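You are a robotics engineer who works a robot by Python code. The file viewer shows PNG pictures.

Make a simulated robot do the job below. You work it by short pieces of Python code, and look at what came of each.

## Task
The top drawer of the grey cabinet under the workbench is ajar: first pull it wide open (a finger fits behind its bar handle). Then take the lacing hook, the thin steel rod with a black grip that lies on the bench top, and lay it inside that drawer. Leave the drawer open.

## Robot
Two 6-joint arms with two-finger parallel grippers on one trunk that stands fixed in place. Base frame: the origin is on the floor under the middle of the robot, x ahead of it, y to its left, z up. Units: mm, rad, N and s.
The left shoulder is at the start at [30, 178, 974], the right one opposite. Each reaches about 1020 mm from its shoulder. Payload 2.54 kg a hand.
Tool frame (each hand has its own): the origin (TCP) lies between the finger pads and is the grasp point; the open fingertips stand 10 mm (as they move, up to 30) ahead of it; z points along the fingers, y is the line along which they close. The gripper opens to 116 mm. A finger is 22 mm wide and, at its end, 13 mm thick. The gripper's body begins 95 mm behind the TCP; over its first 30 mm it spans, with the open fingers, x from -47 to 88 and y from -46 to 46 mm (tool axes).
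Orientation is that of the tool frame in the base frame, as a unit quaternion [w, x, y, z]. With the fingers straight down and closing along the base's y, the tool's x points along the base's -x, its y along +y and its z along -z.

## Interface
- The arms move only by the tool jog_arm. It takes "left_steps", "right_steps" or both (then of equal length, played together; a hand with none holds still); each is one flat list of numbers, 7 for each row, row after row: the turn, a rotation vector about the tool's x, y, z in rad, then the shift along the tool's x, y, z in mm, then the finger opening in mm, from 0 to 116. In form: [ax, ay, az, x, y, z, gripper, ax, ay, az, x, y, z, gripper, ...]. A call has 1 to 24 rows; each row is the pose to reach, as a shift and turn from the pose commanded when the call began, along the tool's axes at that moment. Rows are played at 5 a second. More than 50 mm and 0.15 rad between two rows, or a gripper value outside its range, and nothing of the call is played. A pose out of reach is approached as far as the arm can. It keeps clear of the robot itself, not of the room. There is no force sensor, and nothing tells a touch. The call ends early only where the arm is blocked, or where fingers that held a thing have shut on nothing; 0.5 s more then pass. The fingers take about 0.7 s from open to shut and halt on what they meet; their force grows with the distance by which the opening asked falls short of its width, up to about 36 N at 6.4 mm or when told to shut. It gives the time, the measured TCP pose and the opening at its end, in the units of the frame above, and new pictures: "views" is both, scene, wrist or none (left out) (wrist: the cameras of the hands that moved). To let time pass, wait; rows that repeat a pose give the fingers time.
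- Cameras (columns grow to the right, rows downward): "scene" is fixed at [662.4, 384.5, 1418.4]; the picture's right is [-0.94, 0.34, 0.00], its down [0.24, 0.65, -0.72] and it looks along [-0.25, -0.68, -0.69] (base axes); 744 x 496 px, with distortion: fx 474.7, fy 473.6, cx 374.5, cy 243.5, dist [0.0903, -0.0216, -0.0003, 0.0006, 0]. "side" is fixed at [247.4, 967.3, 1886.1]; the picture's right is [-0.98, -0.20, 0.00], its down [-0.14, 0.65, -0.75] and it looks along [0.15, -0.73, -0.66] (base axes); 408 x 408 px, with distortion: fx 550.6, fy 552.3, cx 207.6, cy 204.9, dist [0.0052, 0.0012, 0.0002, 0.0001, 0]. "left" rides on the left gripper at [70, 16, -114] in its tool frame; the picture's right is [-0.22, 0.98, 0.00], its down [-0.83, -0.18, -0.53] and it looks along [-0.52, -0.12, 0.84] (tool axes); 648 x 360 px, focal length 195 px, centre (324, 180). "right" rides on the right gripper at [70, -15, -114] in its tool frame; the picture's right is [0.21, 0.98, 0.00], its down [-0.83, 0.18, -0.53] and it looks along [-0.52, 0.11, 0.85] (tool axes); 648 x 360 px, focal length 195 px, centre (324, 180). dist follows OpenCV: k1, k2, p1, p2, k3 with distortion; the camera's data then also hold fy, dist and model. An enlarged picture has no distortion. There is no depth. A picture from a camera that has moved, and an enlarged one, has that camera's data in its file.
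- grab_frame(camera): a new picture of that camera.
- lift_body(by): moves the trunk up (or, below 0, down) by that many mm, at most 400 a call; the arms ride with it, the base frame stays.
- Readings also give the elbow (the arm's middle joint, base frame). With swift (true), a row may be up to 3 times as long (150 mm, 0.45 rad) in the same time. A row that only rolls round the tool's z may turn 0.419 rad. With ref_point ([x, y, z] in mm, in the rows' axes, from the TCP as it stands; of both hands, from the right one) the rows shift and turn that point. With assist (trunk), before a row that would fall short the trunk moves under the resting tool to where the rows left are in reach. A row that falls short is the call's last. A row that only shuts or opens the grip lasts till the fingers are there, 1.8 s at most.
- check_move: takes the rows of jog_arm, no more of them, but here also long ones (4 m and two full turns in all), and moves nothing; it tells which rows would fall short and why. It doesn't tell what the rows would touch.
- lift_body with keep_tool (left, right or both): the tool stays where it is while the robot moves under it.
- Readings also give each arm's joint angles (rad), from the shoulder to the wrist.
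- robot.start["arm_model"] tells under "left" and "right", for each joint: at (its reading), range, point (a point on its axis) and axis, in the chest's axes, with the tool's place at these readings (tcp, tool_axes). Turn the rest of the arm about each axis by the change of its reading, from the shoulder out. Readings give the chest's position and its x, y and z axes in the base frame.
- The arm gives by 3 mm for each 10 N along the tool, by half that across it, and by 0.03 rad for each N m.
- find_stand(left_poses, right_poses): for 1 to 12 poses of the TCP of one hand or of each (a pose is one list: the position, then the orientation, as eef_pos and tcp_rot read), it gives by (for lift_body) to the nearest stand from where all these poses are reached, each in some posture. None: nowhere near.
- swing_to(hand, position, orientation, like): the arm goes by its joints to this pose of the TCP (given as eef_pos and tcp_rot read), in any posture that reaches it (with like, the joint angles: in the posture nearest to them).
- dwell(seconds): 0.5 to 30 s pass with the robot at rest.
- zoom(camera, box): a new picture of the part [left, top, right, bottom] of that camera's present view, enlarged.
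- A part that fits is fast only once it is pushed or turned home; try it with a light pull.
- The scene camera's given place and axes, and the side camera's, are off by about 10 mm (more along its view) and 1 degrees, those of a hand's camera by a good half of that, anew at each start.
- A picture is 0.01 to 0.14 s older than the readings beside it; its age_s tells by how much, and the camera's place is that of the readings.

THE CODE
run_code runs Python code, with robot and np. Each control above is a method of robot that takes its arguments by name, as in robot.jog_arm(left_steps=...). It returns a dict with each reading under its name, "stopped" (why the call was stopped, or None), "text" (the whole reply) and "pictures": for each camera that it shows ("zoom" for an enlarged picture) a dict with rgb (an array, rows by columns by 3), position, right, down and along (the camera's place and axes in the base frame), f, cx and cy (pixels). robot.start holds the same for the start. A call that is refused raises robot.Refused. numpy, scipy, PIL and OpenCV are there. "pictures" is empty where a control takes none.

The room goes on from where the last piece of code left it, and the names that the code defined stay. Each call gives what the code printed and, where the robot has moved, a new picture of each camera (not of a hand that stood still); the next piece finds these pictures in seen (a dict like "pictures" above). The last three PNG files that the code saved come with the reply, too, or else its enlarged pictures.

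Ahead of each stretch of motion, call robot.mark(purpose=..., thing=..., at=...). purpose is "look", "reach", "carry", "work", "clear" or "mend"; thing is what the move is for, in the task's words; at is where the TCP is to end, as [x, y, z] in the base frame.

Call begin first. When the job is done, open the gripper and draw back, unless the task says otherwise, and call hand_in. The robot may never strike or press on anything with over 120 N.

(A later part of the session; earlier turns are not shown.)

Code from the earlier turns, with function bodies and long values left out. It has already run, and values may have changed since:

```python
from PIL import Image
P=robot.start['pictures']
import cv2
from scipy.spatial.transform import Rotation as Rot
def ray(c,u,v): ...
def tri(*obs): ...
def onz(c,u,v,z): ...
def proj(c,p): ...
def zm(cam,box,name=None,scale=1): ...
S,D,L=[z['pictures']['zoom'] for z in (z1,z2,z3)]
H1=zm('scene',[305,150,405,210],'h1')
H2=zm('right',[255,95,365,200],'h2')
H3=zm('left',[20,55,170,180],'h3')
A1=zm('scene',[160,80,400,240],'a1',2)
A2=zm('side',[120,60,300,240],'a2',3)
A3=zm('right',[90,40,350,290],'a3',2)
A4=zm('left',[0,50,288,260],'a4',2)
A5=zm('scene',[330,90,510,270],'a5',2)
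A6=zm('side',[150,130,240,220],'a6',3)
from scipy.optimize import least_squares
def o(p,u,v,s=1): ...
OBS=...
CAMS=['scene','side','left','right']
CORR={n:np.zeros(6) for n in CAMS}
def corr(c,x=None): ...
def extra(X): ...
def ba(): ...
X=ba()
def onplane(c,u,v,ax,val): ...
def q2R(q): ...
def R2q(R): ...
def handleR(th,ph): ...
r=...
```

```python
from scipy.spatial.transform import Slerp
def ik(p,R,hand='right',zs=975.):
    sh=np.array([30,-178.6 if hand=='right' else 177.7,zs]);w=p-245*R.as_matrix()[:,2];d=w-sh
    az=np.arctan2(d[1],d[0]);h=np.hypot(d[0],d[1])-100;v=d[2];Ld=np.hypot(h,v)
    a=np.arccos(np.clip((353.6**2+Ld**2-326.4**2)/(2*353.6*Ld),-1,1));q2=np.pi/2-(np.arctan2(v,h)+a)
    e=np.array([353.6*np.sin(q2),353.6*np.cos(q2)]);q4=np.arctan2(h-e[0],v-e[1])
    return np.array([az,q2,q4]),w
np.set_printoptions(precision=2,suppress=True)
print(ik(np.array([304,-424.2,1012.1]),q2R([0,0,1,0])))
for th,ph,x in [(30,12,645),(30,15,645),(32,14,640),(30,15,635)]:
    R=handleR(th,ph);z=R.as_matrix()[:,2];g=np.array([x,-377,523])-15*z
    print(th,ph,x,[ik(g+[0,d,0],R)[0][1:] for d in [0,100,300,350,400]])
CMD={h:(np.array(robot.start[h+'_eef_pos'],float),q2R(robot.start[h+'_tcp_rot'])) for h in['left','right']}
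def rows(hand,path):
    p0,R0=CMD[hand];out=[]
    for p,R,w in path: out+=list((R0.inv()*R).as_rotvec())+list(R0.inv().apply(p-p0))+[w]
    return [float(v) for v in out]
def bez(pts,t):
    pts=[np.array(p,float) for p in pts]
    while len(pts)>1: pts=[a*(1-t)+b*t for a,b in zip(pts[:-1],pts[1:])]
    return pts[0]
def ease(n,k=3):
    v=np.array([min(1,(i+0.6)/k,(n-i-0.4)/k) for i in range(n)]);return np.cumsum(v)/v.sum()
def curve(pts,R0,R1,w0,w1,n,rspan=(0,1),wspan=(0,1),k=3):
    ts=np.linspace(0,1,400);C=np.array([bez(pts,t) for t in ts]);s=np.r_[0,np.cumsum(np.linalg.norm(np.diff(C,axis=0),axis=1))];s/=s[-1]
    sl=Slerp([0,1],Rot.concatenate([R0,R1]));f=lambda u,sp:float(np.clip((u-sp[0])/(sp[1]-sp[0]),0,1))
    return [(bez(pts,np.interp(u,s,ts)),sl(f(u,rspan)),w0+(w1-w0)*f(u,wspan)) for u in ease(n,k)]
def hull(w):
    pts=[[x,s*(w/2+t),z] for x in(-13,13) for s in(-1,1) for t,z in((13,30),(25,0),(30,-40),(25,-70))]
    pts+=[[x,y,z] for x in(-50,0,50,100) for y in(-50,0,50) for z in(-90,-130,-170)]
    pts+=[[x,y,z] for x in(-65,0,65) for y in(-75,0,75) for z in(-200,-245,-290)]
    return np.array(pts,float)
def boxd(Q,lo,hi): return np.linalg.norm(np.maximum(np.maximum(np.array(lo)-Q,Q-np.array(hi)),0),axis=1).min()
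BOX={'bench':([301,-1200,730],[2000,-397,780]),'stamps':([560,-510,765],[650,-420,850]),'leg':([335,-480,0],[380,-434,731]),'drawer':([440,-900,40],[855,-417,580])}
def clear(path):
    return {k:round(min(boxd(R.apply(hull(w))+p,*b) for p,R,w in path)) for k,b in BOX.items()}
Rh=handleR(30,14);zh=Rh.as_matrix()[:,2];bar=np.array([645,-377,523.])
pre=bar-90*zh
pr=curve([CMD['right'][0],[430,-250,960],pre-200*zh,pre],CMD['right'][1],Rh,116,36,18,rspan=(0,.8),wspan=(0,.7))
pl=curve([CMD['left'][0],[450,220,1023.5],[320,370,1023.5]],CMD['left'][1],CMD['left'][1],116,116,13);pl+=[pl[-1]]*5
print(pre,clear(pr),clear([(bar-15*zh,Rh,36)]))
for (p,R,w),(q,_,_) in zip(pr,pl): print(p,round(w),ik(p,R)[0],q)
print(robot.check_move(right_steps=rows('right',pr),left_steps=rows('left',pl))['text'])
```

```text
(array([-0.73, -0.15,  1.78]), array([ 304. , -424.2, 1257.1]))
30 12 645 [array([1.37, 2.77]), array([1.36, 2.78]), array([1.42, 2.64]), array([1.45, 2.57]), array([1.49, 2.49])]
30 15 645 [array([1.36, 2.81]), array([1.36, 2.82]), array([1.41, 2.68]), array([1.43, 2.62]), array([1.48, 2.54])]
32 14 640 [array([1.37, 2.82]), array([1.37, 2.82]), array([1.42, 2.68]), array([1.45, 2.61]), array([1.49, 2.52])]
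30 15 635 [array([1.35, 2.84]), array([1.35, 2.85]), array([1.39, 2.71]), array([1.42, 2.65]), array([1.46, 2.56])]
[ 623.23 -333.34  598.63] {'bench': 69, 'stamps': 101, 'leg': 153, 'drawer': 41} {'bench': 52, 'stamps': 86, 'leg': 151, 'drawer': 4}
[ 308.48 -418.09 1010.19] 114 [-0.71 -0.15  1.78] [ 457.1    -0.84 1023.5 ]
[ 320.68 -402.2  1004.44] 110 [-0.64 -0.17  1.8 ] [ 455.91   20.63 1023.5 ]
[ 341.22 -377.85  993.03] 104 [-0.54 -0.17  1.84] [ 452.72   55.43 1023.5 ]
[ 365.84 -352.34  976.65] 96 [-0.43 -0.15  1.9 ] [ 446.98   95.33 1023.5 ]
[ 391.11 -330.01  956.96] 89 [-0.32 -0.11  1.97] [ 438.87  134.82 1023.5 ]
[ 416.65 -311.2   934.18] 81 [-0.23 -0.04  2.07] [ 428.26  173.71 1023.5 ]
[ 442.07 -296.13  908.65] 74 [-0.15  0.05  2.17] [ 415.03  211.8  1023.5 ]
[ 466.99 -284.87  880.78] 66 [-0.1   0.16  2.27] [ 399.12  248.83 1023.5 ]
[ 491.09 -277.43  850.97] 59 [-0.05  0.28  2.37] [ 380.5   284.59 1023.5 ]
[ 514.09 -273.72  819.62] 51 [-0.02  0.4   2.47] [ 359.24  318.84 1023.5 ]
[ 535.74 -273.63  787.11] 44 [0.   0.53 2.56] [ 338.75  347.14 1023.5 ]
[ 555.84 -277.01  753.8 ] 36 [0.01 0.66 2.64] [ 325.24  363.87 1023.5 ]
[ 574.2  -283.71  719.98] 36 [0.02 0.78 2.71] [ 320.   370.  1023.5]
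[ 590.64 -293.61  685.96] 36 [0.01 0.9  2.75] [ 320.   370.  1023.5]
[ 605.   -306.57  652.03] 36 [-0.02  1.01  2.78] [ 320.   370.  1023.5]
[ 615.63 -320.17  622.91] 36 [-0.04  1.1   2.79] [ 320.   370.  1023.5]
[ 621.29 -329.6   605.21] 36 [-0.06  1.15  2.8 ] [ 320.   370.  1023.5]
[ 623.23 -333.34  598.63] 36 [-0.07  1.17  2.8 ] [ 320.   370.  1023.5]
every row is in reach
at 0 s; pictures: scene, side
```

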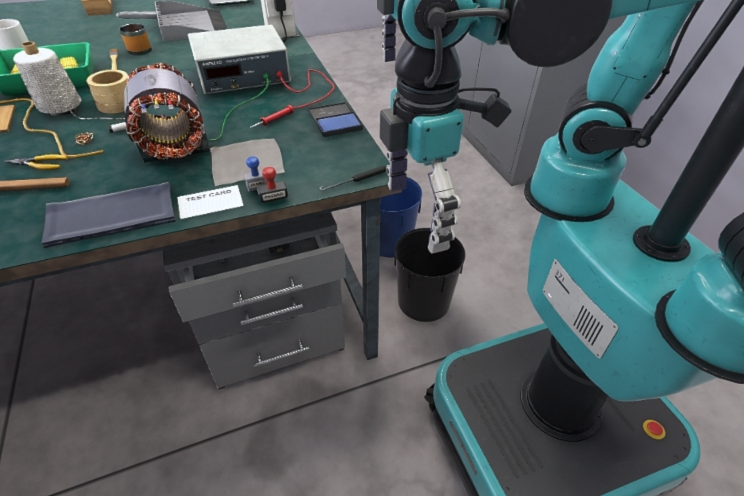

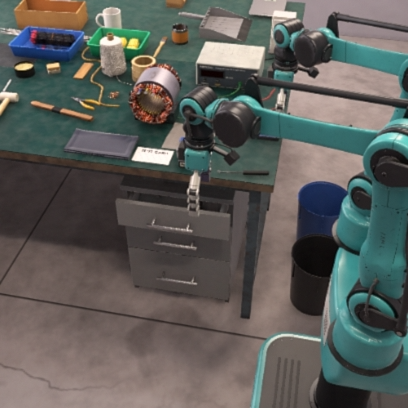

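```python
def go(right=None,left=None,**kw):
    a={}
    if right: a['right_steps']=rows('right',right)
    if left: a['left_steps']=rows('left',left)
    r=robot.jog_arm(**a,**kw)
    for h,pth in(('right',right),('left',left)):
        if pth:
            CMD[h]=(pth[-1][0].copy(),pth[-1][1])
            print(h,'pos',r[h+'_eef_pos'],'err',np.array(r[h+'_eef_pos'])-CMD[h][0],'rot err',np.degrees((q2R(r[h+'_tcp_rot'])*CMD[h][1].inv()).as_rotvec()),'w',r[h+'_width'])
    print('stopped',r['stopped'],'t',r['time'])
    if r['stopped']: print(r['text'])
    return r
robot.mark(purpose='reach',thing='bar handle of the top drawer',at=[float(v) for v in bar-15*zh])
r=go(pr,pl)
print(r['text'])
B1=zm('right',[200,60,440,260],'b1',2);B1['cam']='right'
B2=zm('scene',[200,190,350,340],'b2',2);B2['cam']='scene'
B3=zm('side',[120,170,210,260],'b3',2);B3['cam']='side'
```

```text
right pos [623.2, -331.2, 601.3] err [-0.03  2.14  2.67] rot err [-0.13  0.02 -0.2 ] w 36.4
left pos [319.9, 370.5, 1024.5] err [-0.1  0.5  1. ] rot err [-0.11  0.    0.  ] w 116.0
stopped None t 5.0
time: 5.0
left_eef_pos: [319.9, 370.5, 1024.5]
left_tcp_rot: [-0.002, 0.0, 1.0, 0.0]
left_width: 116.0
left_joint angles: [0.588, -0.222, 0.0, 1.717, 0.0, 1.569, -0.59]
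left_elbow: [-33.6, 134.4, 1319.5]
right_eef_pos: [623.2, -331.2, 601.3]
right_tcp_rot: [0.117, -0.03, 0.958, -0.258]
right_width: 36.4
right_joint angles: [0.063, 1.159, 0.0, 2.798, -0.513, 1.295, -0.052]
right_elbow: [354.3, -196.8, 1115.2]
left joints allow a turn about the tool's z of: [2.269, -3.491]
right joints allow a turn about the tool's z of: [2.967, -2.967]
trunk travel left (down, up): [-22.0, 518.0]
chest position: [2.7, 0.6, 973.5]
chest axes: [[1.0, 0.0, -0.0025], [0.0, 1.0, -0.0002], [0.0025, 0.0002, 1.0]]
at 5 s; pictures: scene, right, left, side, b1.png, b2.png, b3.png
```

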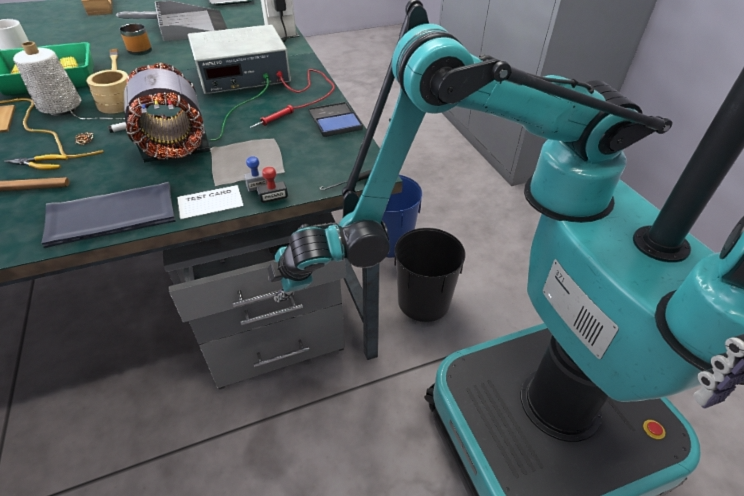

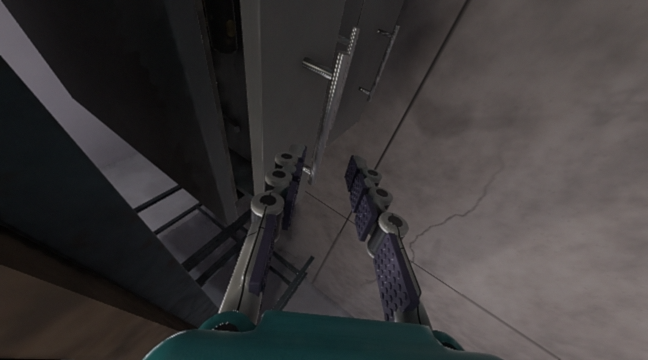

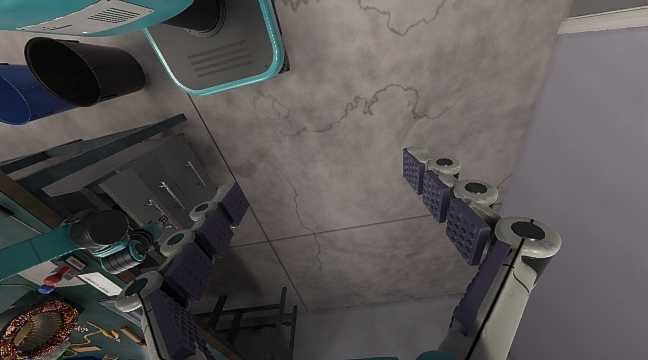

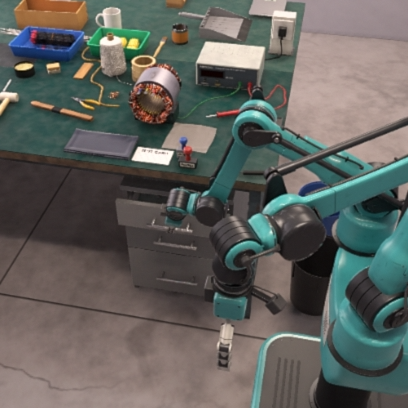

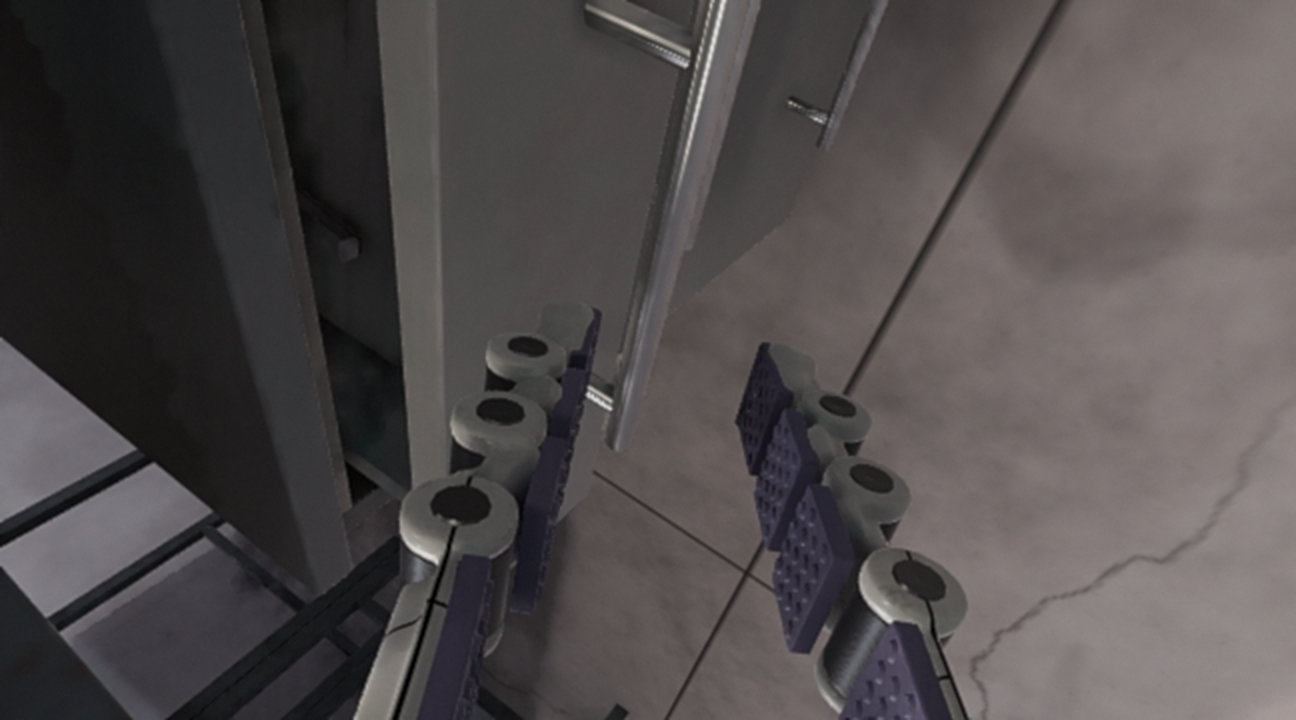

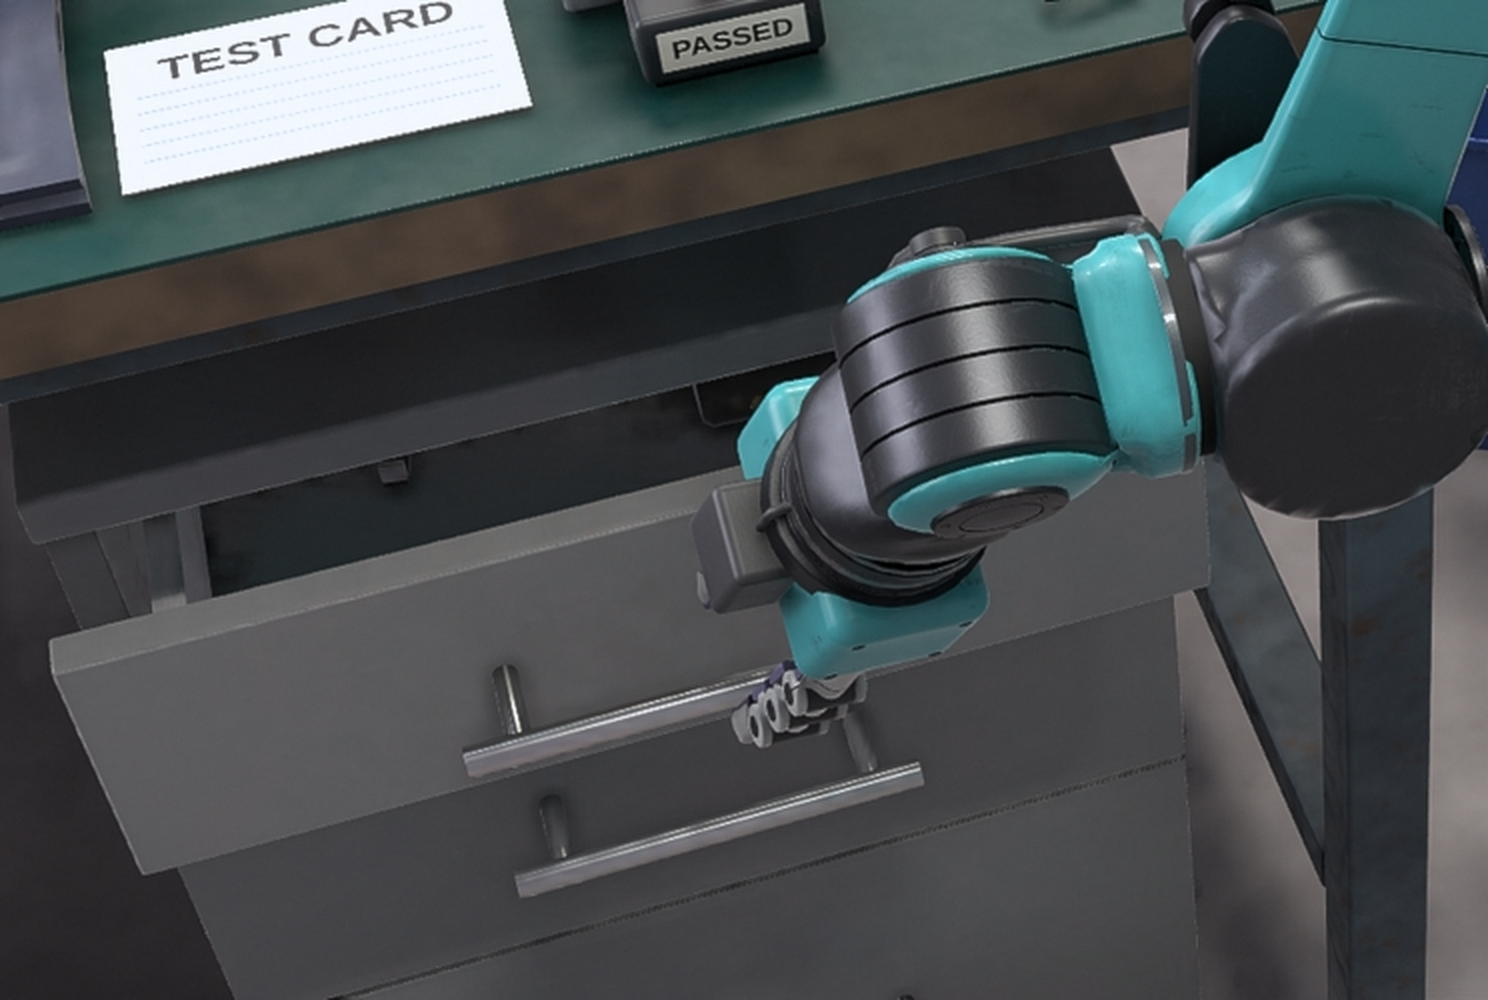

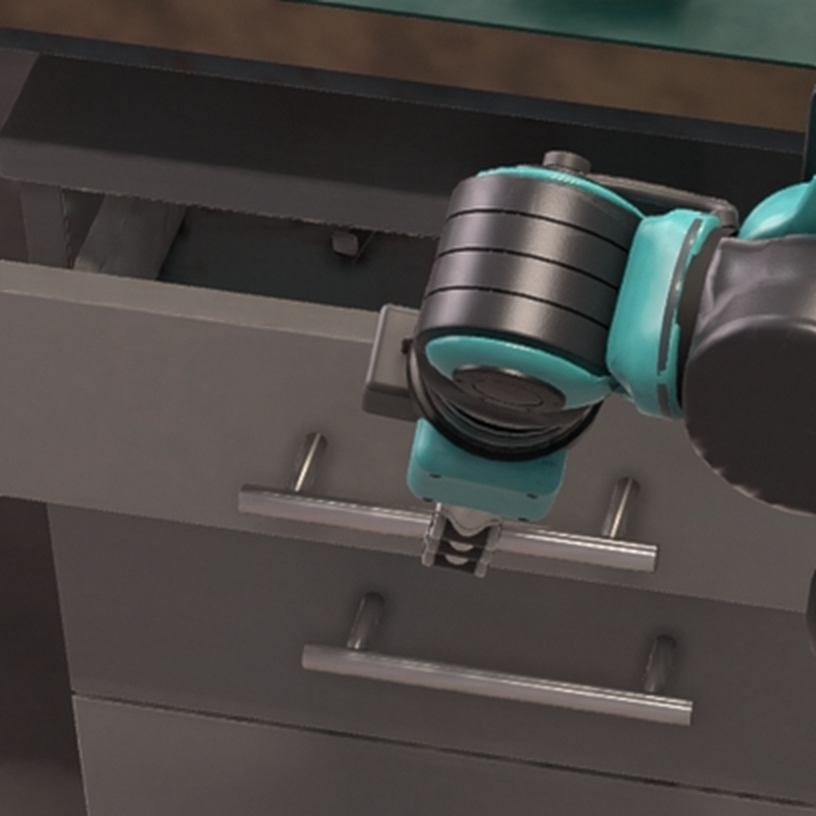

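```python
B4=zm('right',[240,10,420,190],None);B4['cam']='right'
def overlay(p,pts,name,s=2):
    im=cv2.resize(p['rgb'],None,fx=s,fy=s,interpolation=cv2.INTER_CUBIC)
    im=(255*(im/255.)**0.7).astype(np.uint8)
    for k,q in pts.items():
        u,v=proj(corr(p),q)*s
        cv2.circle(im,(int(u),int(v)),3,(255,0,0),-1);cv2.putText(im,k,(int(u)+5,int(v)),0,0.45,(255,255,0),1)
    Image.fromarray(im).save(name+'.png')
overlay(B4,{k:X[k] for k in['h1r','h1l','p1r','p1l','h2r','h2l','h3r','h3l']},'b4')
pm,Rm=np.array(r['right_eef_pos']),q2R(r['right_tcp_rot'])
def toolpt(c,u,v,ax,val,pm,Rm):
    o_,d=ray(corr(c),u,v);o_=Rm.inv().apply(o_-pm);d=Rm.inv().apply(d);return o_+d*(val-o_[ax])/d[ax]
for n,(u,v) in {'tipL':(600,309),'tipR':(761,343),'backL':(545,308),'backR':(815,362),'k1L':(527,346),'k1R':(837,405),'k2L':(499,411),'k2R':(871,477),'k3L':(461,505),'k3R':(918,579),'k1Lout':(486,352)}.items():
    print(n,toolpt(B1,u/2,v/2,0,11 if n[0]!='k' else 13,pm,Rm))
print('tipR far',toolpt(B1,736/2,418/2,0,-11,pm,Rm))
```

```text
tipL [ 11.   -15.02  25.03]
tipR [11.   20.85 24.63]
backL [ 11.   -26.1   19.74]
backR [11.   32.5  20.42]
k1L [ 13.   -26.46  -2.62]
k1R [13.   31.83 -1.68]
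k2L [ 13.   -27.   -25.39]
k2R [ 13.    32.5  -24.47]
k3L [ 13.   -27.27 -48.05]
k3R [ 13.    32.99 -47.41]
k1Lout [ 13.   -32.6   -7.79]
tipR far [-11.    21.76  28.62]
at 5 s; pictures: b4.png
```

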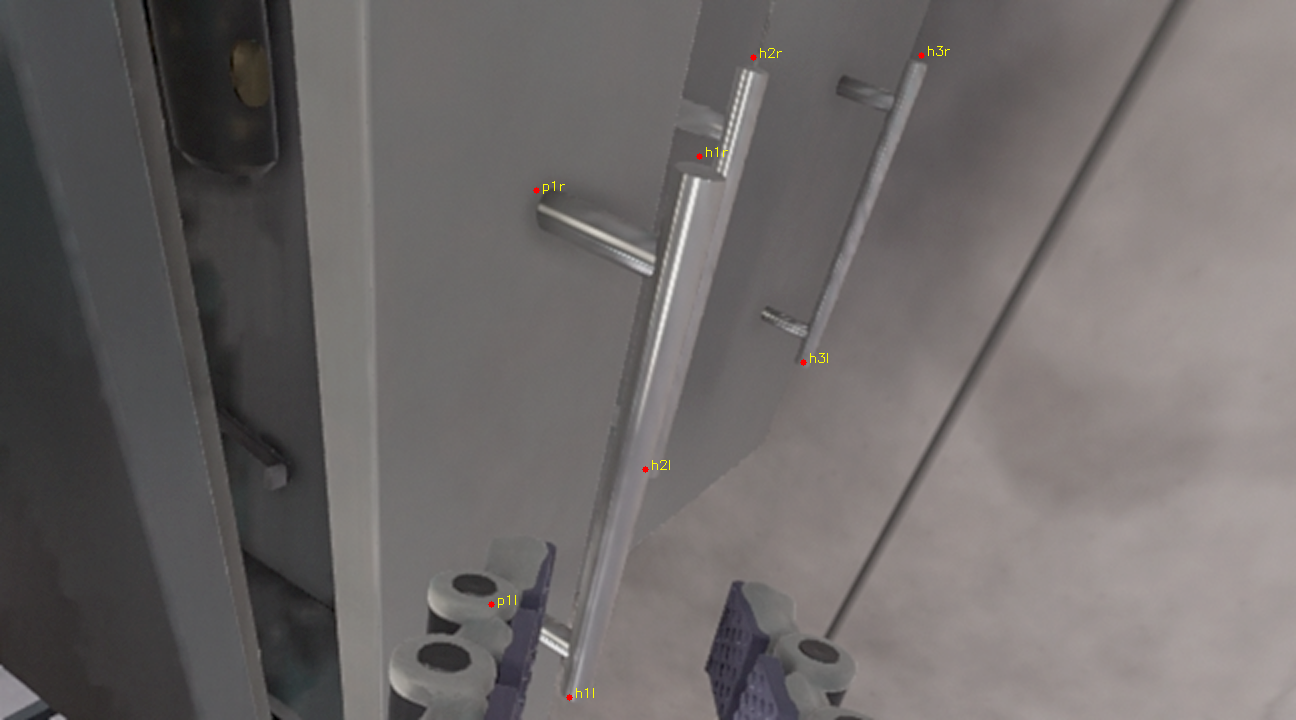

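```python
OBS['h1r']+=[o(B4,702,171,2),o(B3,657,558,2)];OBS['h1l']=[o(B2,466,762,2),o(B3,240,499,2),o(B4,572,696,2)]
OBS['h2r']+=[o(B4,752,69,2),o(B2,921,774,2),o(B3,691,713,2)];OBS['h2l']+=[o(B2,518,885,2),o(B3,303,657,2)]
OBS['h3r']+=[o(B4,917,61,2)];OBS['h3l']+=[o(B4,804,362,2)]
OBS['p1r']+=[o(B4,542,211,2)];OBS['p1l']=[o(B2,505,676,2),o(B3,315,441,2)]
OBS.pop('ctr')
extra0=extra
FING=[(B1,pm,Rm,(600,309),(761,343),11,36.4),(B1,pm,Rm,(527,346),(837,405),13,None),(B1,pm,Rm,(461,505),(918,579),13,None)]
def ba2():
    keys=list(OBS)
    x0=np.concatenate([CORR[n] for n in CAMS]+[tri(*[(corr(p),u,v) for p,u,v in OBS[k]])[0] for k in keys])
    def res(x,show=False):
        C={n:x[6*i:6*i+6] for i,n in enumerate(CAMS)}
        X={k:x[24+3*i:27+3*i] for i,k in enumerate(keys)}
        cache={};r=[]
        for k in keys:
            e=[]
            for p,u,v in OBS[k]:
                if id(p) not in cache: cache[id(p)]=corr(p,C[p['cam']])
                e+=list((proj(cache[id(p)],X[k])-[u,v])/max(0.7,0.4*p['f']/P[p['cam']]['f']))
            r+=e
            if show and k[0] in 'hpfbc': print(k,X[k],np.round(np.abs(e).max(),1))
        for n in CAMS:
            f=1 if n in('scene','side') else 0.55
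            r+=list(C[n][:3]/(0.0125*f))+list(C[n][3:]/(np.array([7,7,12])*f))
        r+=extra0(X)
        for c,p_,R_,a,b,xx,w in FING:
            cc=corr(c,C[c['cam']]);q=[]
            for u,v in(a,b):
                o_,d=ray(cc,u/2,v/2);o_=R_.inv().apply(o_-p_);d=R_.inv().apply(d);q.append(o_+d*(xx-o_[0])/d[0])
            r+=[(q[0][1]+q[1][1])/2/0.4,(q[0][2]-q[1][2])/0.7]
            if w: r.append((q[1][1]-q[0][1]-w)/1.)
            if show: print(q)
        if show: return C,X
        return np.array(r)
    s=least_squares(res,x0,loss='soft_l1',f_scale=2,x_scale=np.array(([.01]*3+[10]*3)*4+[10]*(3*len(keys))),max_nfev=25)
    C,X=res(s.x,True);CORR.update(C)
    for n in CAMS: print(n,np.degrees(C[n][:3]).round(2).tolist(),C[n][3:])
    return X
X=ba2()
barm=(X['h1r']+X['h1l'])/2
print('bar mid',barm,'in tool',Rm.inv().apply(barm-pm))
```

```text
hj [ 406.07 -435.28  769.98] 1.1
hr [ 480.03 -421.63  769.34] 1.2
he [ 322.6  -451.12  769.6 ] 1.9
bc [ 300.34 -399.81  761.96] 0.9
bcb [ 300.09 -399.69  729.4 ] 1.2
cl1 [ 546.52 -519.56  765.84] 0.4
cl2 [ 702.91 -523.38  763.57] 0.5
cl3 [ 539.06 -676.17  763.6 ] 0.3
cd1 [ 656.48 -509.82  763.16] 0.5
cd2 [ 656.15 -433.02  763.25] 0.3
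cd3 [ 783.52 -509.46  763.47] 0.5
cd4 [ 783.22 -432.1   763.56] 0.6
pt [ 585.99 -729.97  773.65] 0.2
pw [ 639.07 -952.9   796.25] 0.2
f1 [ 468.27  -68.18 1016.04] 1.2
f2 [ 447.09  -69.39 1016.18] 0.8
h1r [ 565.37 -380.07  521.24] 0.6
h1l [ 733.07 -380.93  520.99] 0.8
p1r [ 585.38 -418.62  521.59] 1.4
p1l [ 713.33 -416.72  521.  ] 0.3
h2r [ 566.09 -442.58  369.31] 0.7
h2l [ 733.12 -442.53  369.13] 1.2
h3r [ 565.88 -442.89  161.6 ] 1.2
h3l [ 732.97 -442.6   161.59] 0.8
ftr [ 441.57 -423.12  574.4 ] 1.0
ftl [ 857.68 -421.45  574.41] 1.0
fbr [ 441.72 -423.06  460.67] 1.3
fbl [ 857.72 -421.35  460.51] 0.9
ctl [ 857.18 -477.85  605.39] 0.9
cbr [ 440.19 -490.34   35.01] 0.9
[array([ 11.  , -18.38,  28.  ]), array([11.  , 18.56, 27.21])]
[array([ 13.  , -30.19,  -0.33]), array([13.  , 29.92,  0.13])]
[array([ 13.  , -31.  , -47.35]), array([ 13.  ,  31.14, -46.99])]
scene [-0.14, 0.41, 0.04] [ -2.39  18.71 -17.18]
side [-0.17, 0.54, 0.1] [-0.14  0.11 -2.26]
left [-0.05, 0.2, 0.18] [ 3.51 -4.75  1.38]
right [-0.18, 0.09, 0.1] [-2.3  -0.37 -5.17]
bar mid [ 649.22 -380.5   521.12] in tool [-2.69 -2.32 97.59]
at 5 s; pictures: none, as the robot has not moved
```

```python
bar=np.array([648,-380.5,521.]);g=bar-16*zh
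off=np.array([0,1.8,2.0])
pth=curve([CMD['right'][0],g-off-40*zh,g-off],Rh,Rh,36,30,6,wspan=(0,.3),k=2.5)
pth=[(p,R,30) for p,R,w in pth]
robot.mark(purpose='reach',thing='bar handle of the top drawer',at=[float(v) for v in g])
r=go(pth)
print(g)
if not r['stopped'] and np.linalg.norm(np.array(r['right_eef_pos'])-g)<4:
    r=go([(CMD['right'][0],Rh,0)])
C1=zm('right',[220,60,440,260],'c1',2)
C2=zm('scene',[200,220,340,330],'c2',1)
```

```text
right pos [643.9, -372.7, 534.9] err [-0.23  1.84  2.46] rot err [-0.21  0.14 -0.25] w 30.4
stopped None t 6.5
[ 644.13 -372.74  534.44]
right pos [644.2, -372.9, 534.4] err [0.07 1.64 1.96] rot err [-0.01  0.29 -0.14] w 11.8
stopped None t 7.3
at 7 s; pictures: scene, right, side, c1.png, c2.png
```

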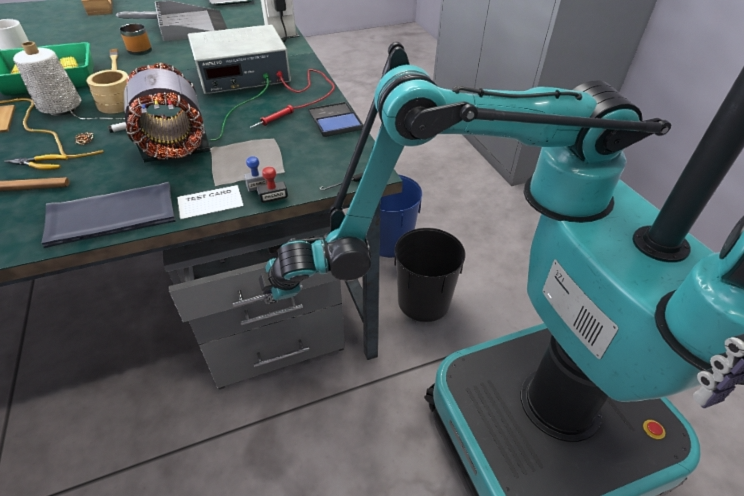

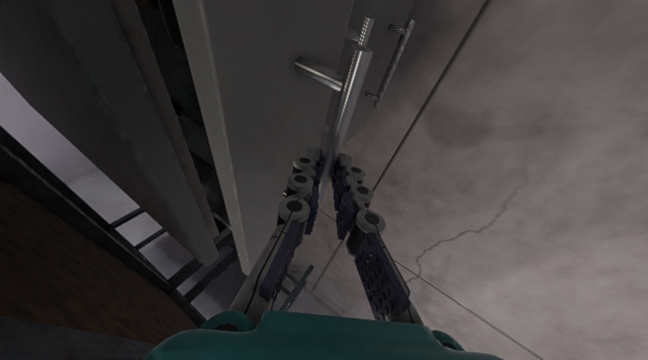

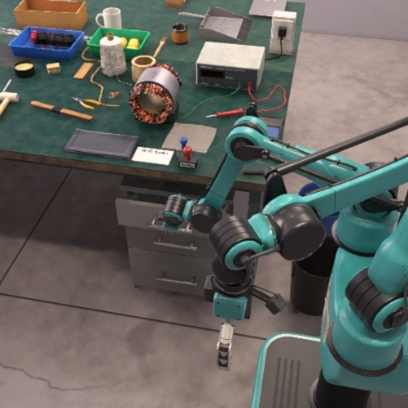

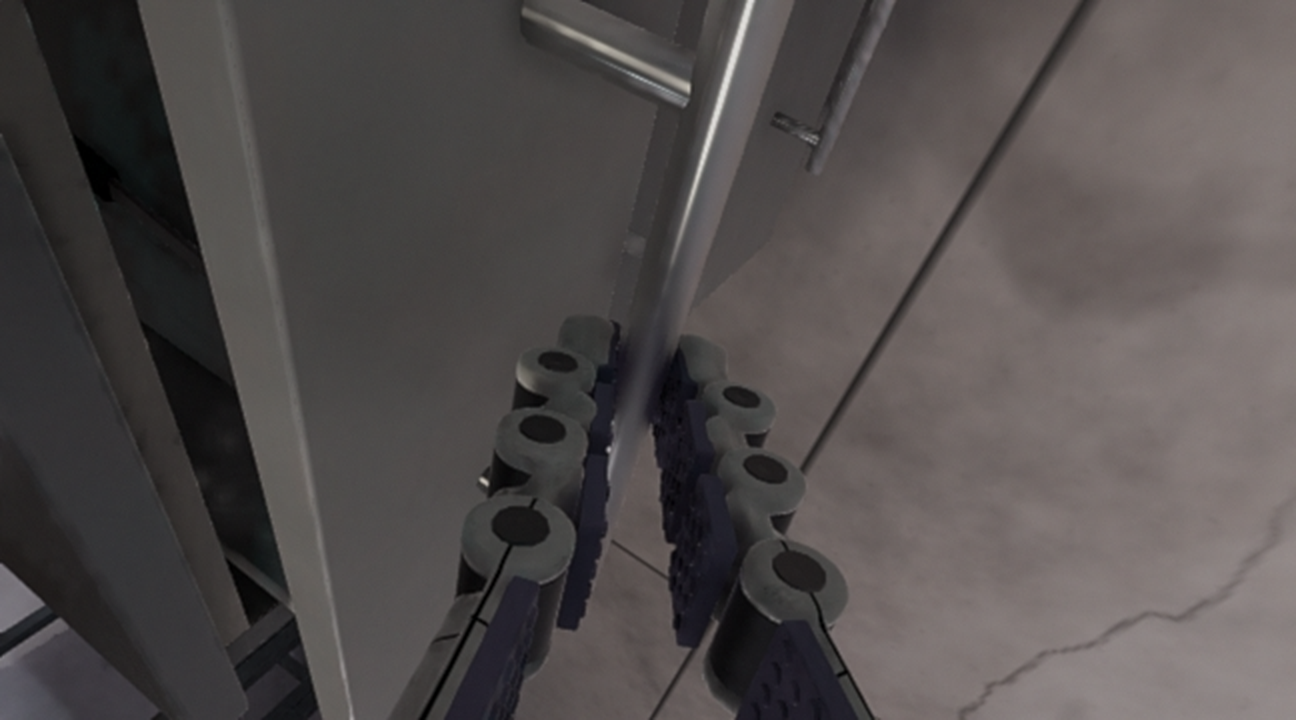

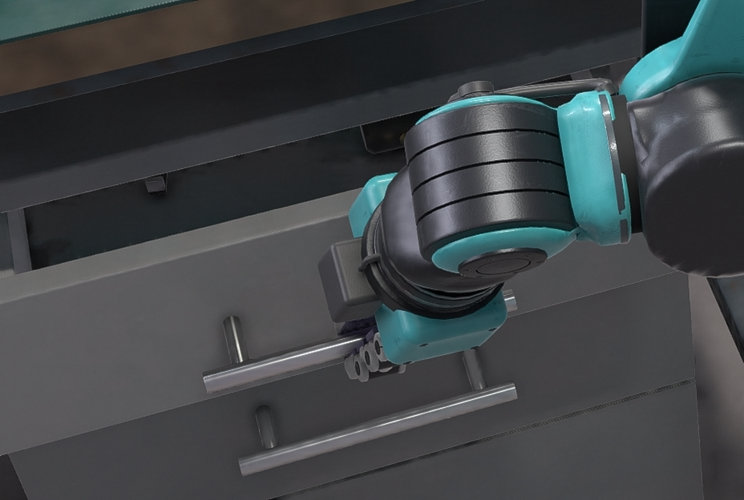

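```python
g0=CMD['right'][0].copy()
robot.mark(purpose='work',thing='top drawer',at=[float(v) for v in g+[0,200,0]])
pth=curve([g0,g0+[0,200,0]],Rh,Rh,0,0,12,k=3)
r=go(pth)
print(r['right_joint angles'],r['right_elbow'])
C2=zm('scene',[140,190,400,400],'c2',2);C2['cam']='scene'
C3=zm('side',[90,160,250,320],'c3',2);C3['cam']='side'
```

```text
right pos [645.0, -175.9, 533.6] err [ 0.87 -1.36  1.16] rot err [-0.34  0.31 -0.43] w 11.8
stopped None t 10.1
[-0.218, 1.37, 0.0, 2.758, -0.565, 1.447, 0.194] [366.2, -103.4, 1044.4]
at 10 s; pictures: scene, right, side, c2.png, c3.png
```

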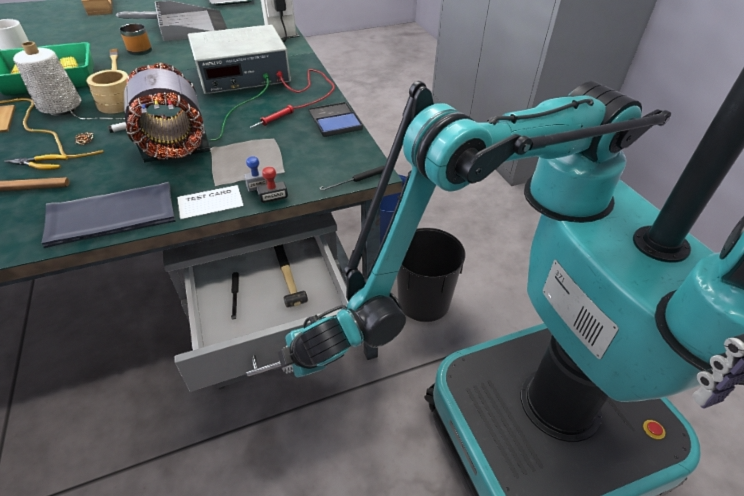

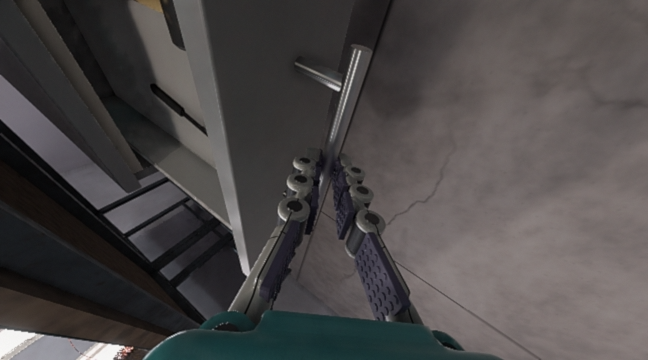

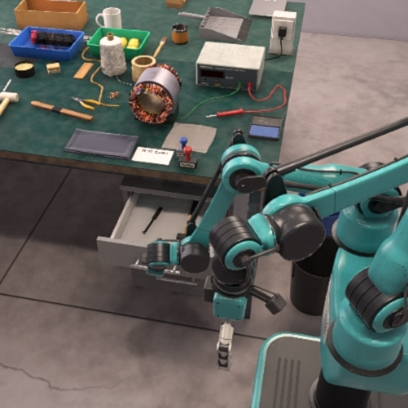

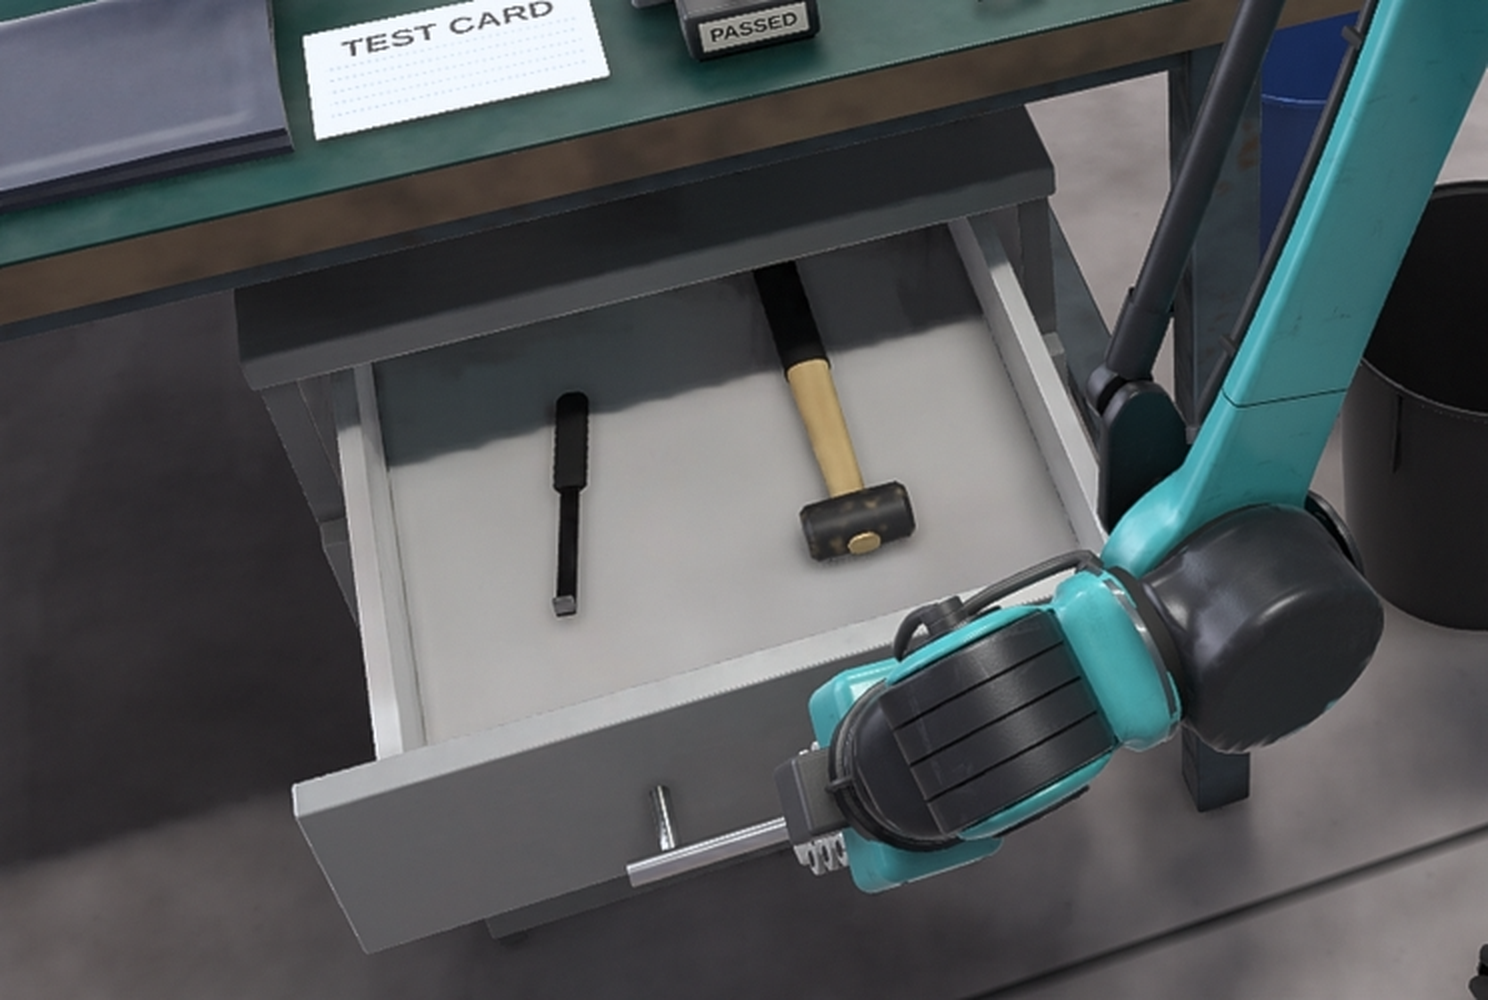

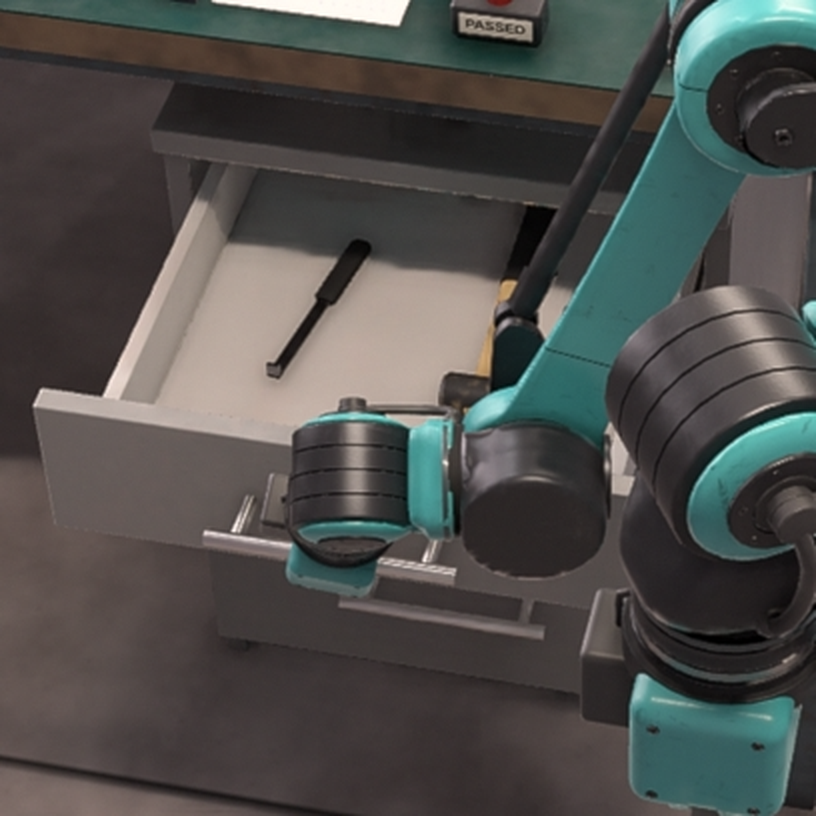

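```python
F=dict(B1);F.update(f=195.1,cx=324,cy=180)
for uv in[(222,228),(72,97),(0,3)]: print(uv,onplane(corr(F),*uv,2,607))
print('tool tip',tri((corr(C2),564/2,604/2),(corr(C3),273/2,368/2)))
print('tool end',tri((corr(C2),572/2,395/2),(corr(C3),360/2,242/2)))
print('tool neck',tri((corr(C2),570/2,489/2),(corr(C3),325/2,300/2)))
print('front tl',tri((corr(C2),297/2,816/2),(corr(C3),34/2,407/2)))
print('front bl',tri((corr(C2),366/2,953/2),(corr(C3),52/2,524/2)))
for uv in[(426,742),(375,365),(945,228),(1075,545)]: print(uv,onplane(corr(C2),uv[0]/2,uv[1]/2,2,480))
for uv in[(155,403),(256,172)]: print(uv,onplane(corr(C3),uv[0]/2,uv[1]/2,2,480))
C4=zm('left',[40,110,280,290],'c4',2)
C5=zm('right',[0,0,300,240],None);Image.fromarray((255*(cv2.resize(C5['rgb'],None,fx=2,fy=2)/255.)**0.55).astype(np.uint8)).save('c5.png')
print(robot.check_move(right_steps=rows('right',[(g0+[0,d,0],Rh,0) for d in range(240,441,20)]))['text'])
```

```text
(222, 228) [ 868.88 -491.57  607.  ]
(72, 97) [ 831.2  -978.58  607.  ]
(0, 3) [  674.73 -1007.64   607.  ]
tool tip (array([ 738.54, -356.34,  506.64]), array([0.03, 0.03]))
tool end (array([ 713.23, -496.65,  506.23]), array([0.41, 0.41]))
tool neck (array([ 724.78, -439.51,  497.26]), array([0.4, 0.4]))
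front tl (array([ 856.7 , -224.75,  575.17]), array([0.41, 0.41]))
front bl (array([ 856.04, -219.35,  468.38]), array([0.91, 0.91]))
(426, 742) [ 815.73 -317.85  480.  ]
(375, 365) [ 814.83 -584.81  480.  ]
(945, 228) [ 483.62 -582.88  480.  ]
(1075, 545) [ 483.86 -324.72  480.  ]
(155, 403) [ 819.27 -331.64  480.  ]
(256, 172) [ 821.01 -585.36  480.  ]
right hand would fall short: row 9, 10, 11 (row 9: joint 2 at its end (1 is at the shoulder); short by 11.0 mm and 0.0 rad; no clear posture reaches the last pose from here; it does with the tool turned by [0.262, 0.035, 0.052] rad about the base axes; with assist the robot looks for a place from which the rows are in reach)
at 10 s; pictures: scene, side, c4.png, c5.png
```

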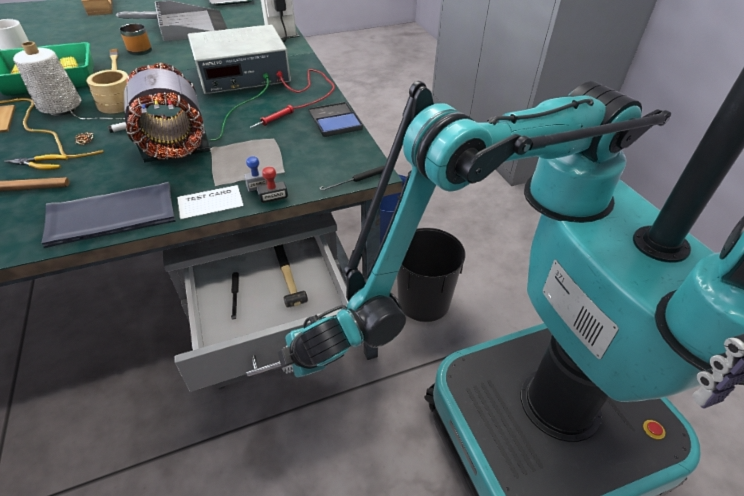

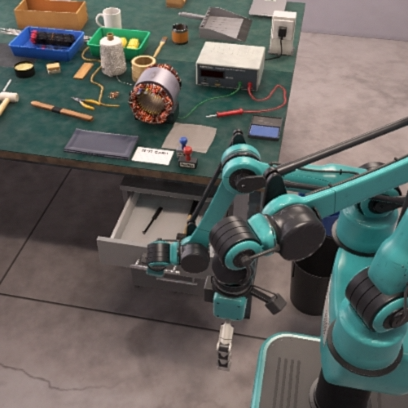

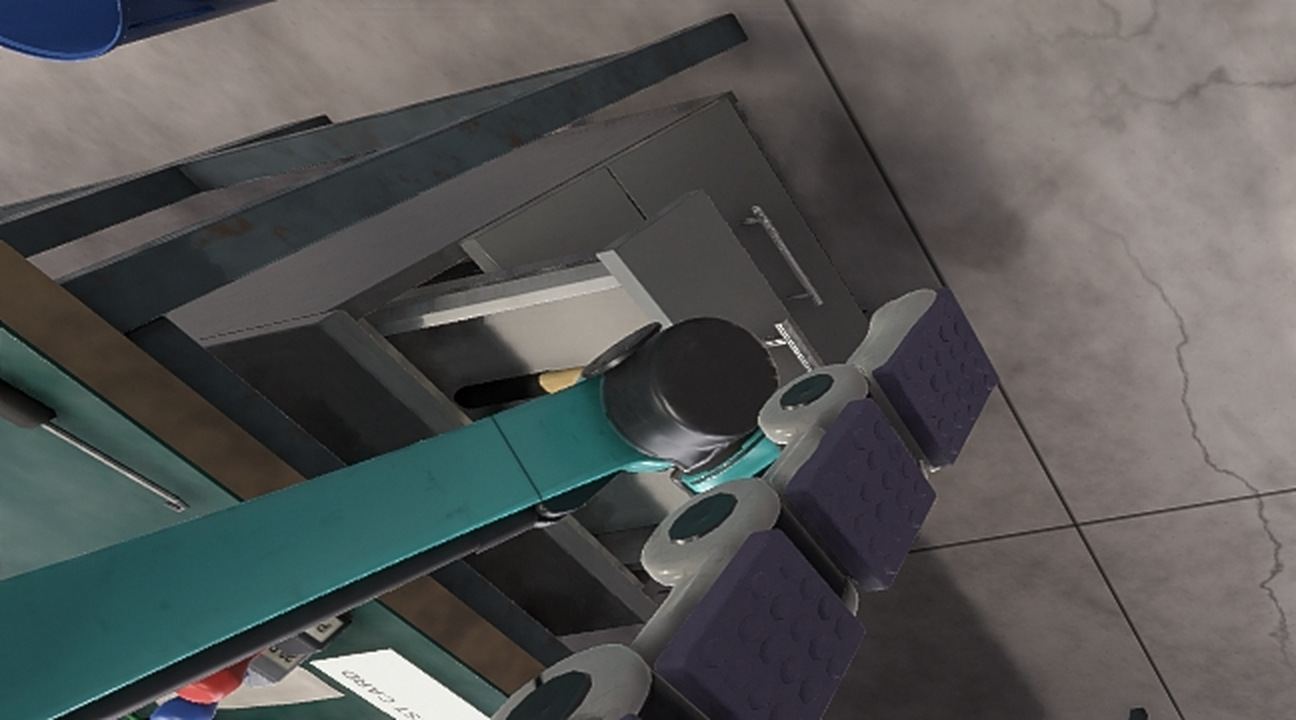

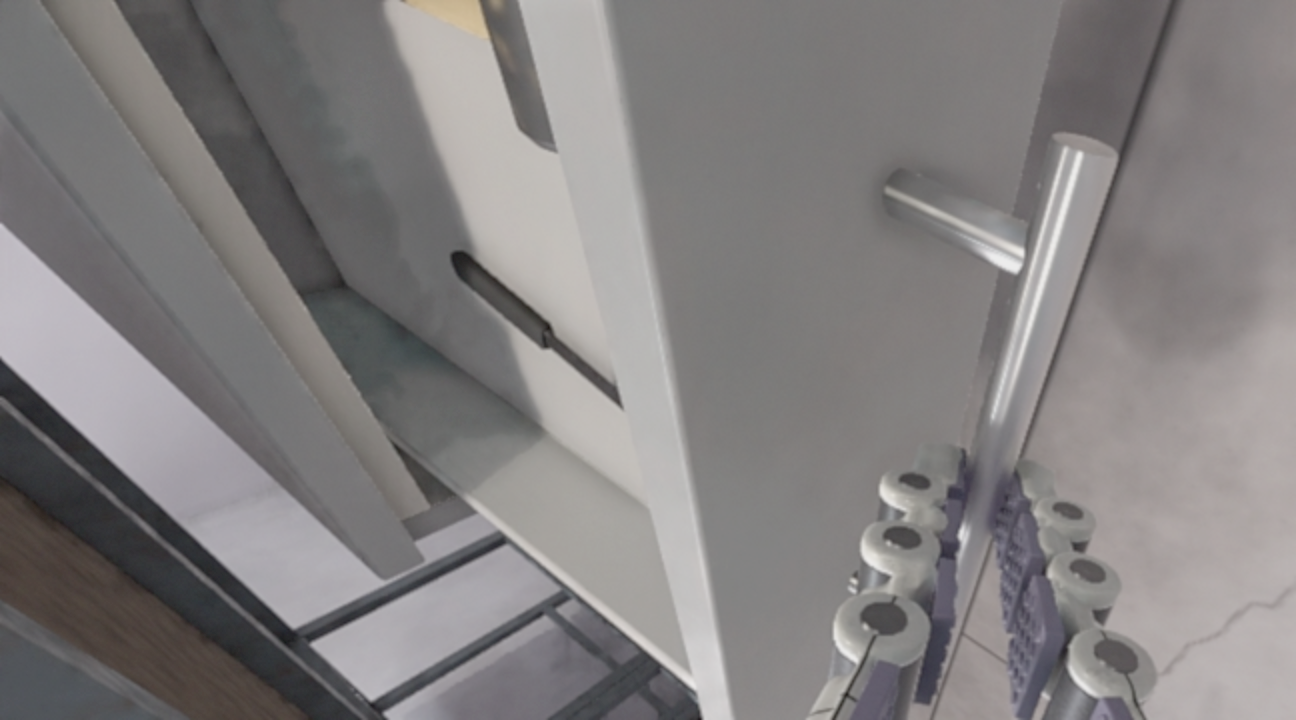

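```python
C5['cam']='right';C4['cam']='left'
print('back corner',onplane(corr(C5),345/2,286/2,0,816),onplane(corr(C5),345/2,286/2,2,485))
print('floor edge',onplane(corr(C5),648/2,505/2,0,816),onplane(corr(C5),542/2,428/2,0,816))
print('tool end',tri((corr(C2),572/2,395/2),(corr(C3),360/2,242/2),(corr(C5),455/2,256/2)))
print('tool neck',tri((corr(C2),570/2,489/2),(corr(C3),325/2,300/2),(corr(C5),547/2,338/2)))
```

```text
back corner [ 816.   -719.    493.06] [ 832.11 -753.45  485.  ]
floor edge [ 816.   -397.2   491.17] [ 816.   -495.37  491.53]
tool end (array([ 714.59, -507.73,  495.58]), array([0.96, 2.22, 1.3 ]))
tool neck (array([ 725.08, -438.74,  497.46]), array([0.24, 0.97, 1.14]))
at 10 s; pictures: none, as the robot has not moved
```

```python
robot.mark(purpose='work',thing='top drawer',at=[float(v) for v in g+[0,320,0]])
for d in [250,275,300,325,350,370]:
    a=CMD['right'][0];b=g0+[0,d,0];n=4 if d==250 else 2
    r=go([(a+(b-a)*(i+1)/n,Rh,0) for i in range(n)])
    lag=b[1]-r['right_eef_pos'][1]
    print(d,'lag',lag)
    if r['stopped'] or lag>3.5 or abs(r['right_width']-11.8)>1.0: break
C2=zm('scene',[140,200,420,460],'c2',2);C2['cam']='scene'
```

```text
right pos [645.2, -124.9, 533.0] err [ 1.07 -0.36  0.56] rot err [-0.35  0.42 -0.46] w 11.8
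stopped None t 11.4
250 lag 0.3623658102079901
right pos [645.1, -100.5, 532.1] err [ 0.97 -0.96 -0.34] rot err [-0.35  0.42 -0.46] w 11.8
stopped None t 12.3
275 lag 0.9623658102079844
right pos [644.5, -73.0, 534.3] err [0.37 1.54 1.86] rot err [-0.35  0.42 -0.46] w 11.8
stopped None t 13.2
300 lag -1.5376341897920156
right pos [644.6, -47.8, 532.6] err [0.47 1.74 0.16] rot err [-0.32  0.55 -0.49] w 11.8
stopped None t 14.0
325 lag -1.7376341897920184
right pos [645.8, -23.8, 533.6] err [1.67 0.74 1.16] rot err [-0.46  0.42 -0.47] w 11.8
stopped None t 14.9
350 lag -0.7376341897920149
right pos [644.5, -2.8, 533.4] err [0.37 1.74 0.96] rot err [-0.47  0.45 -0.36] w 11.8
stopped None t 15.7
370 lag -1.7376341897920158
at 16 s; pictures: scene, right, side, c2.png
```

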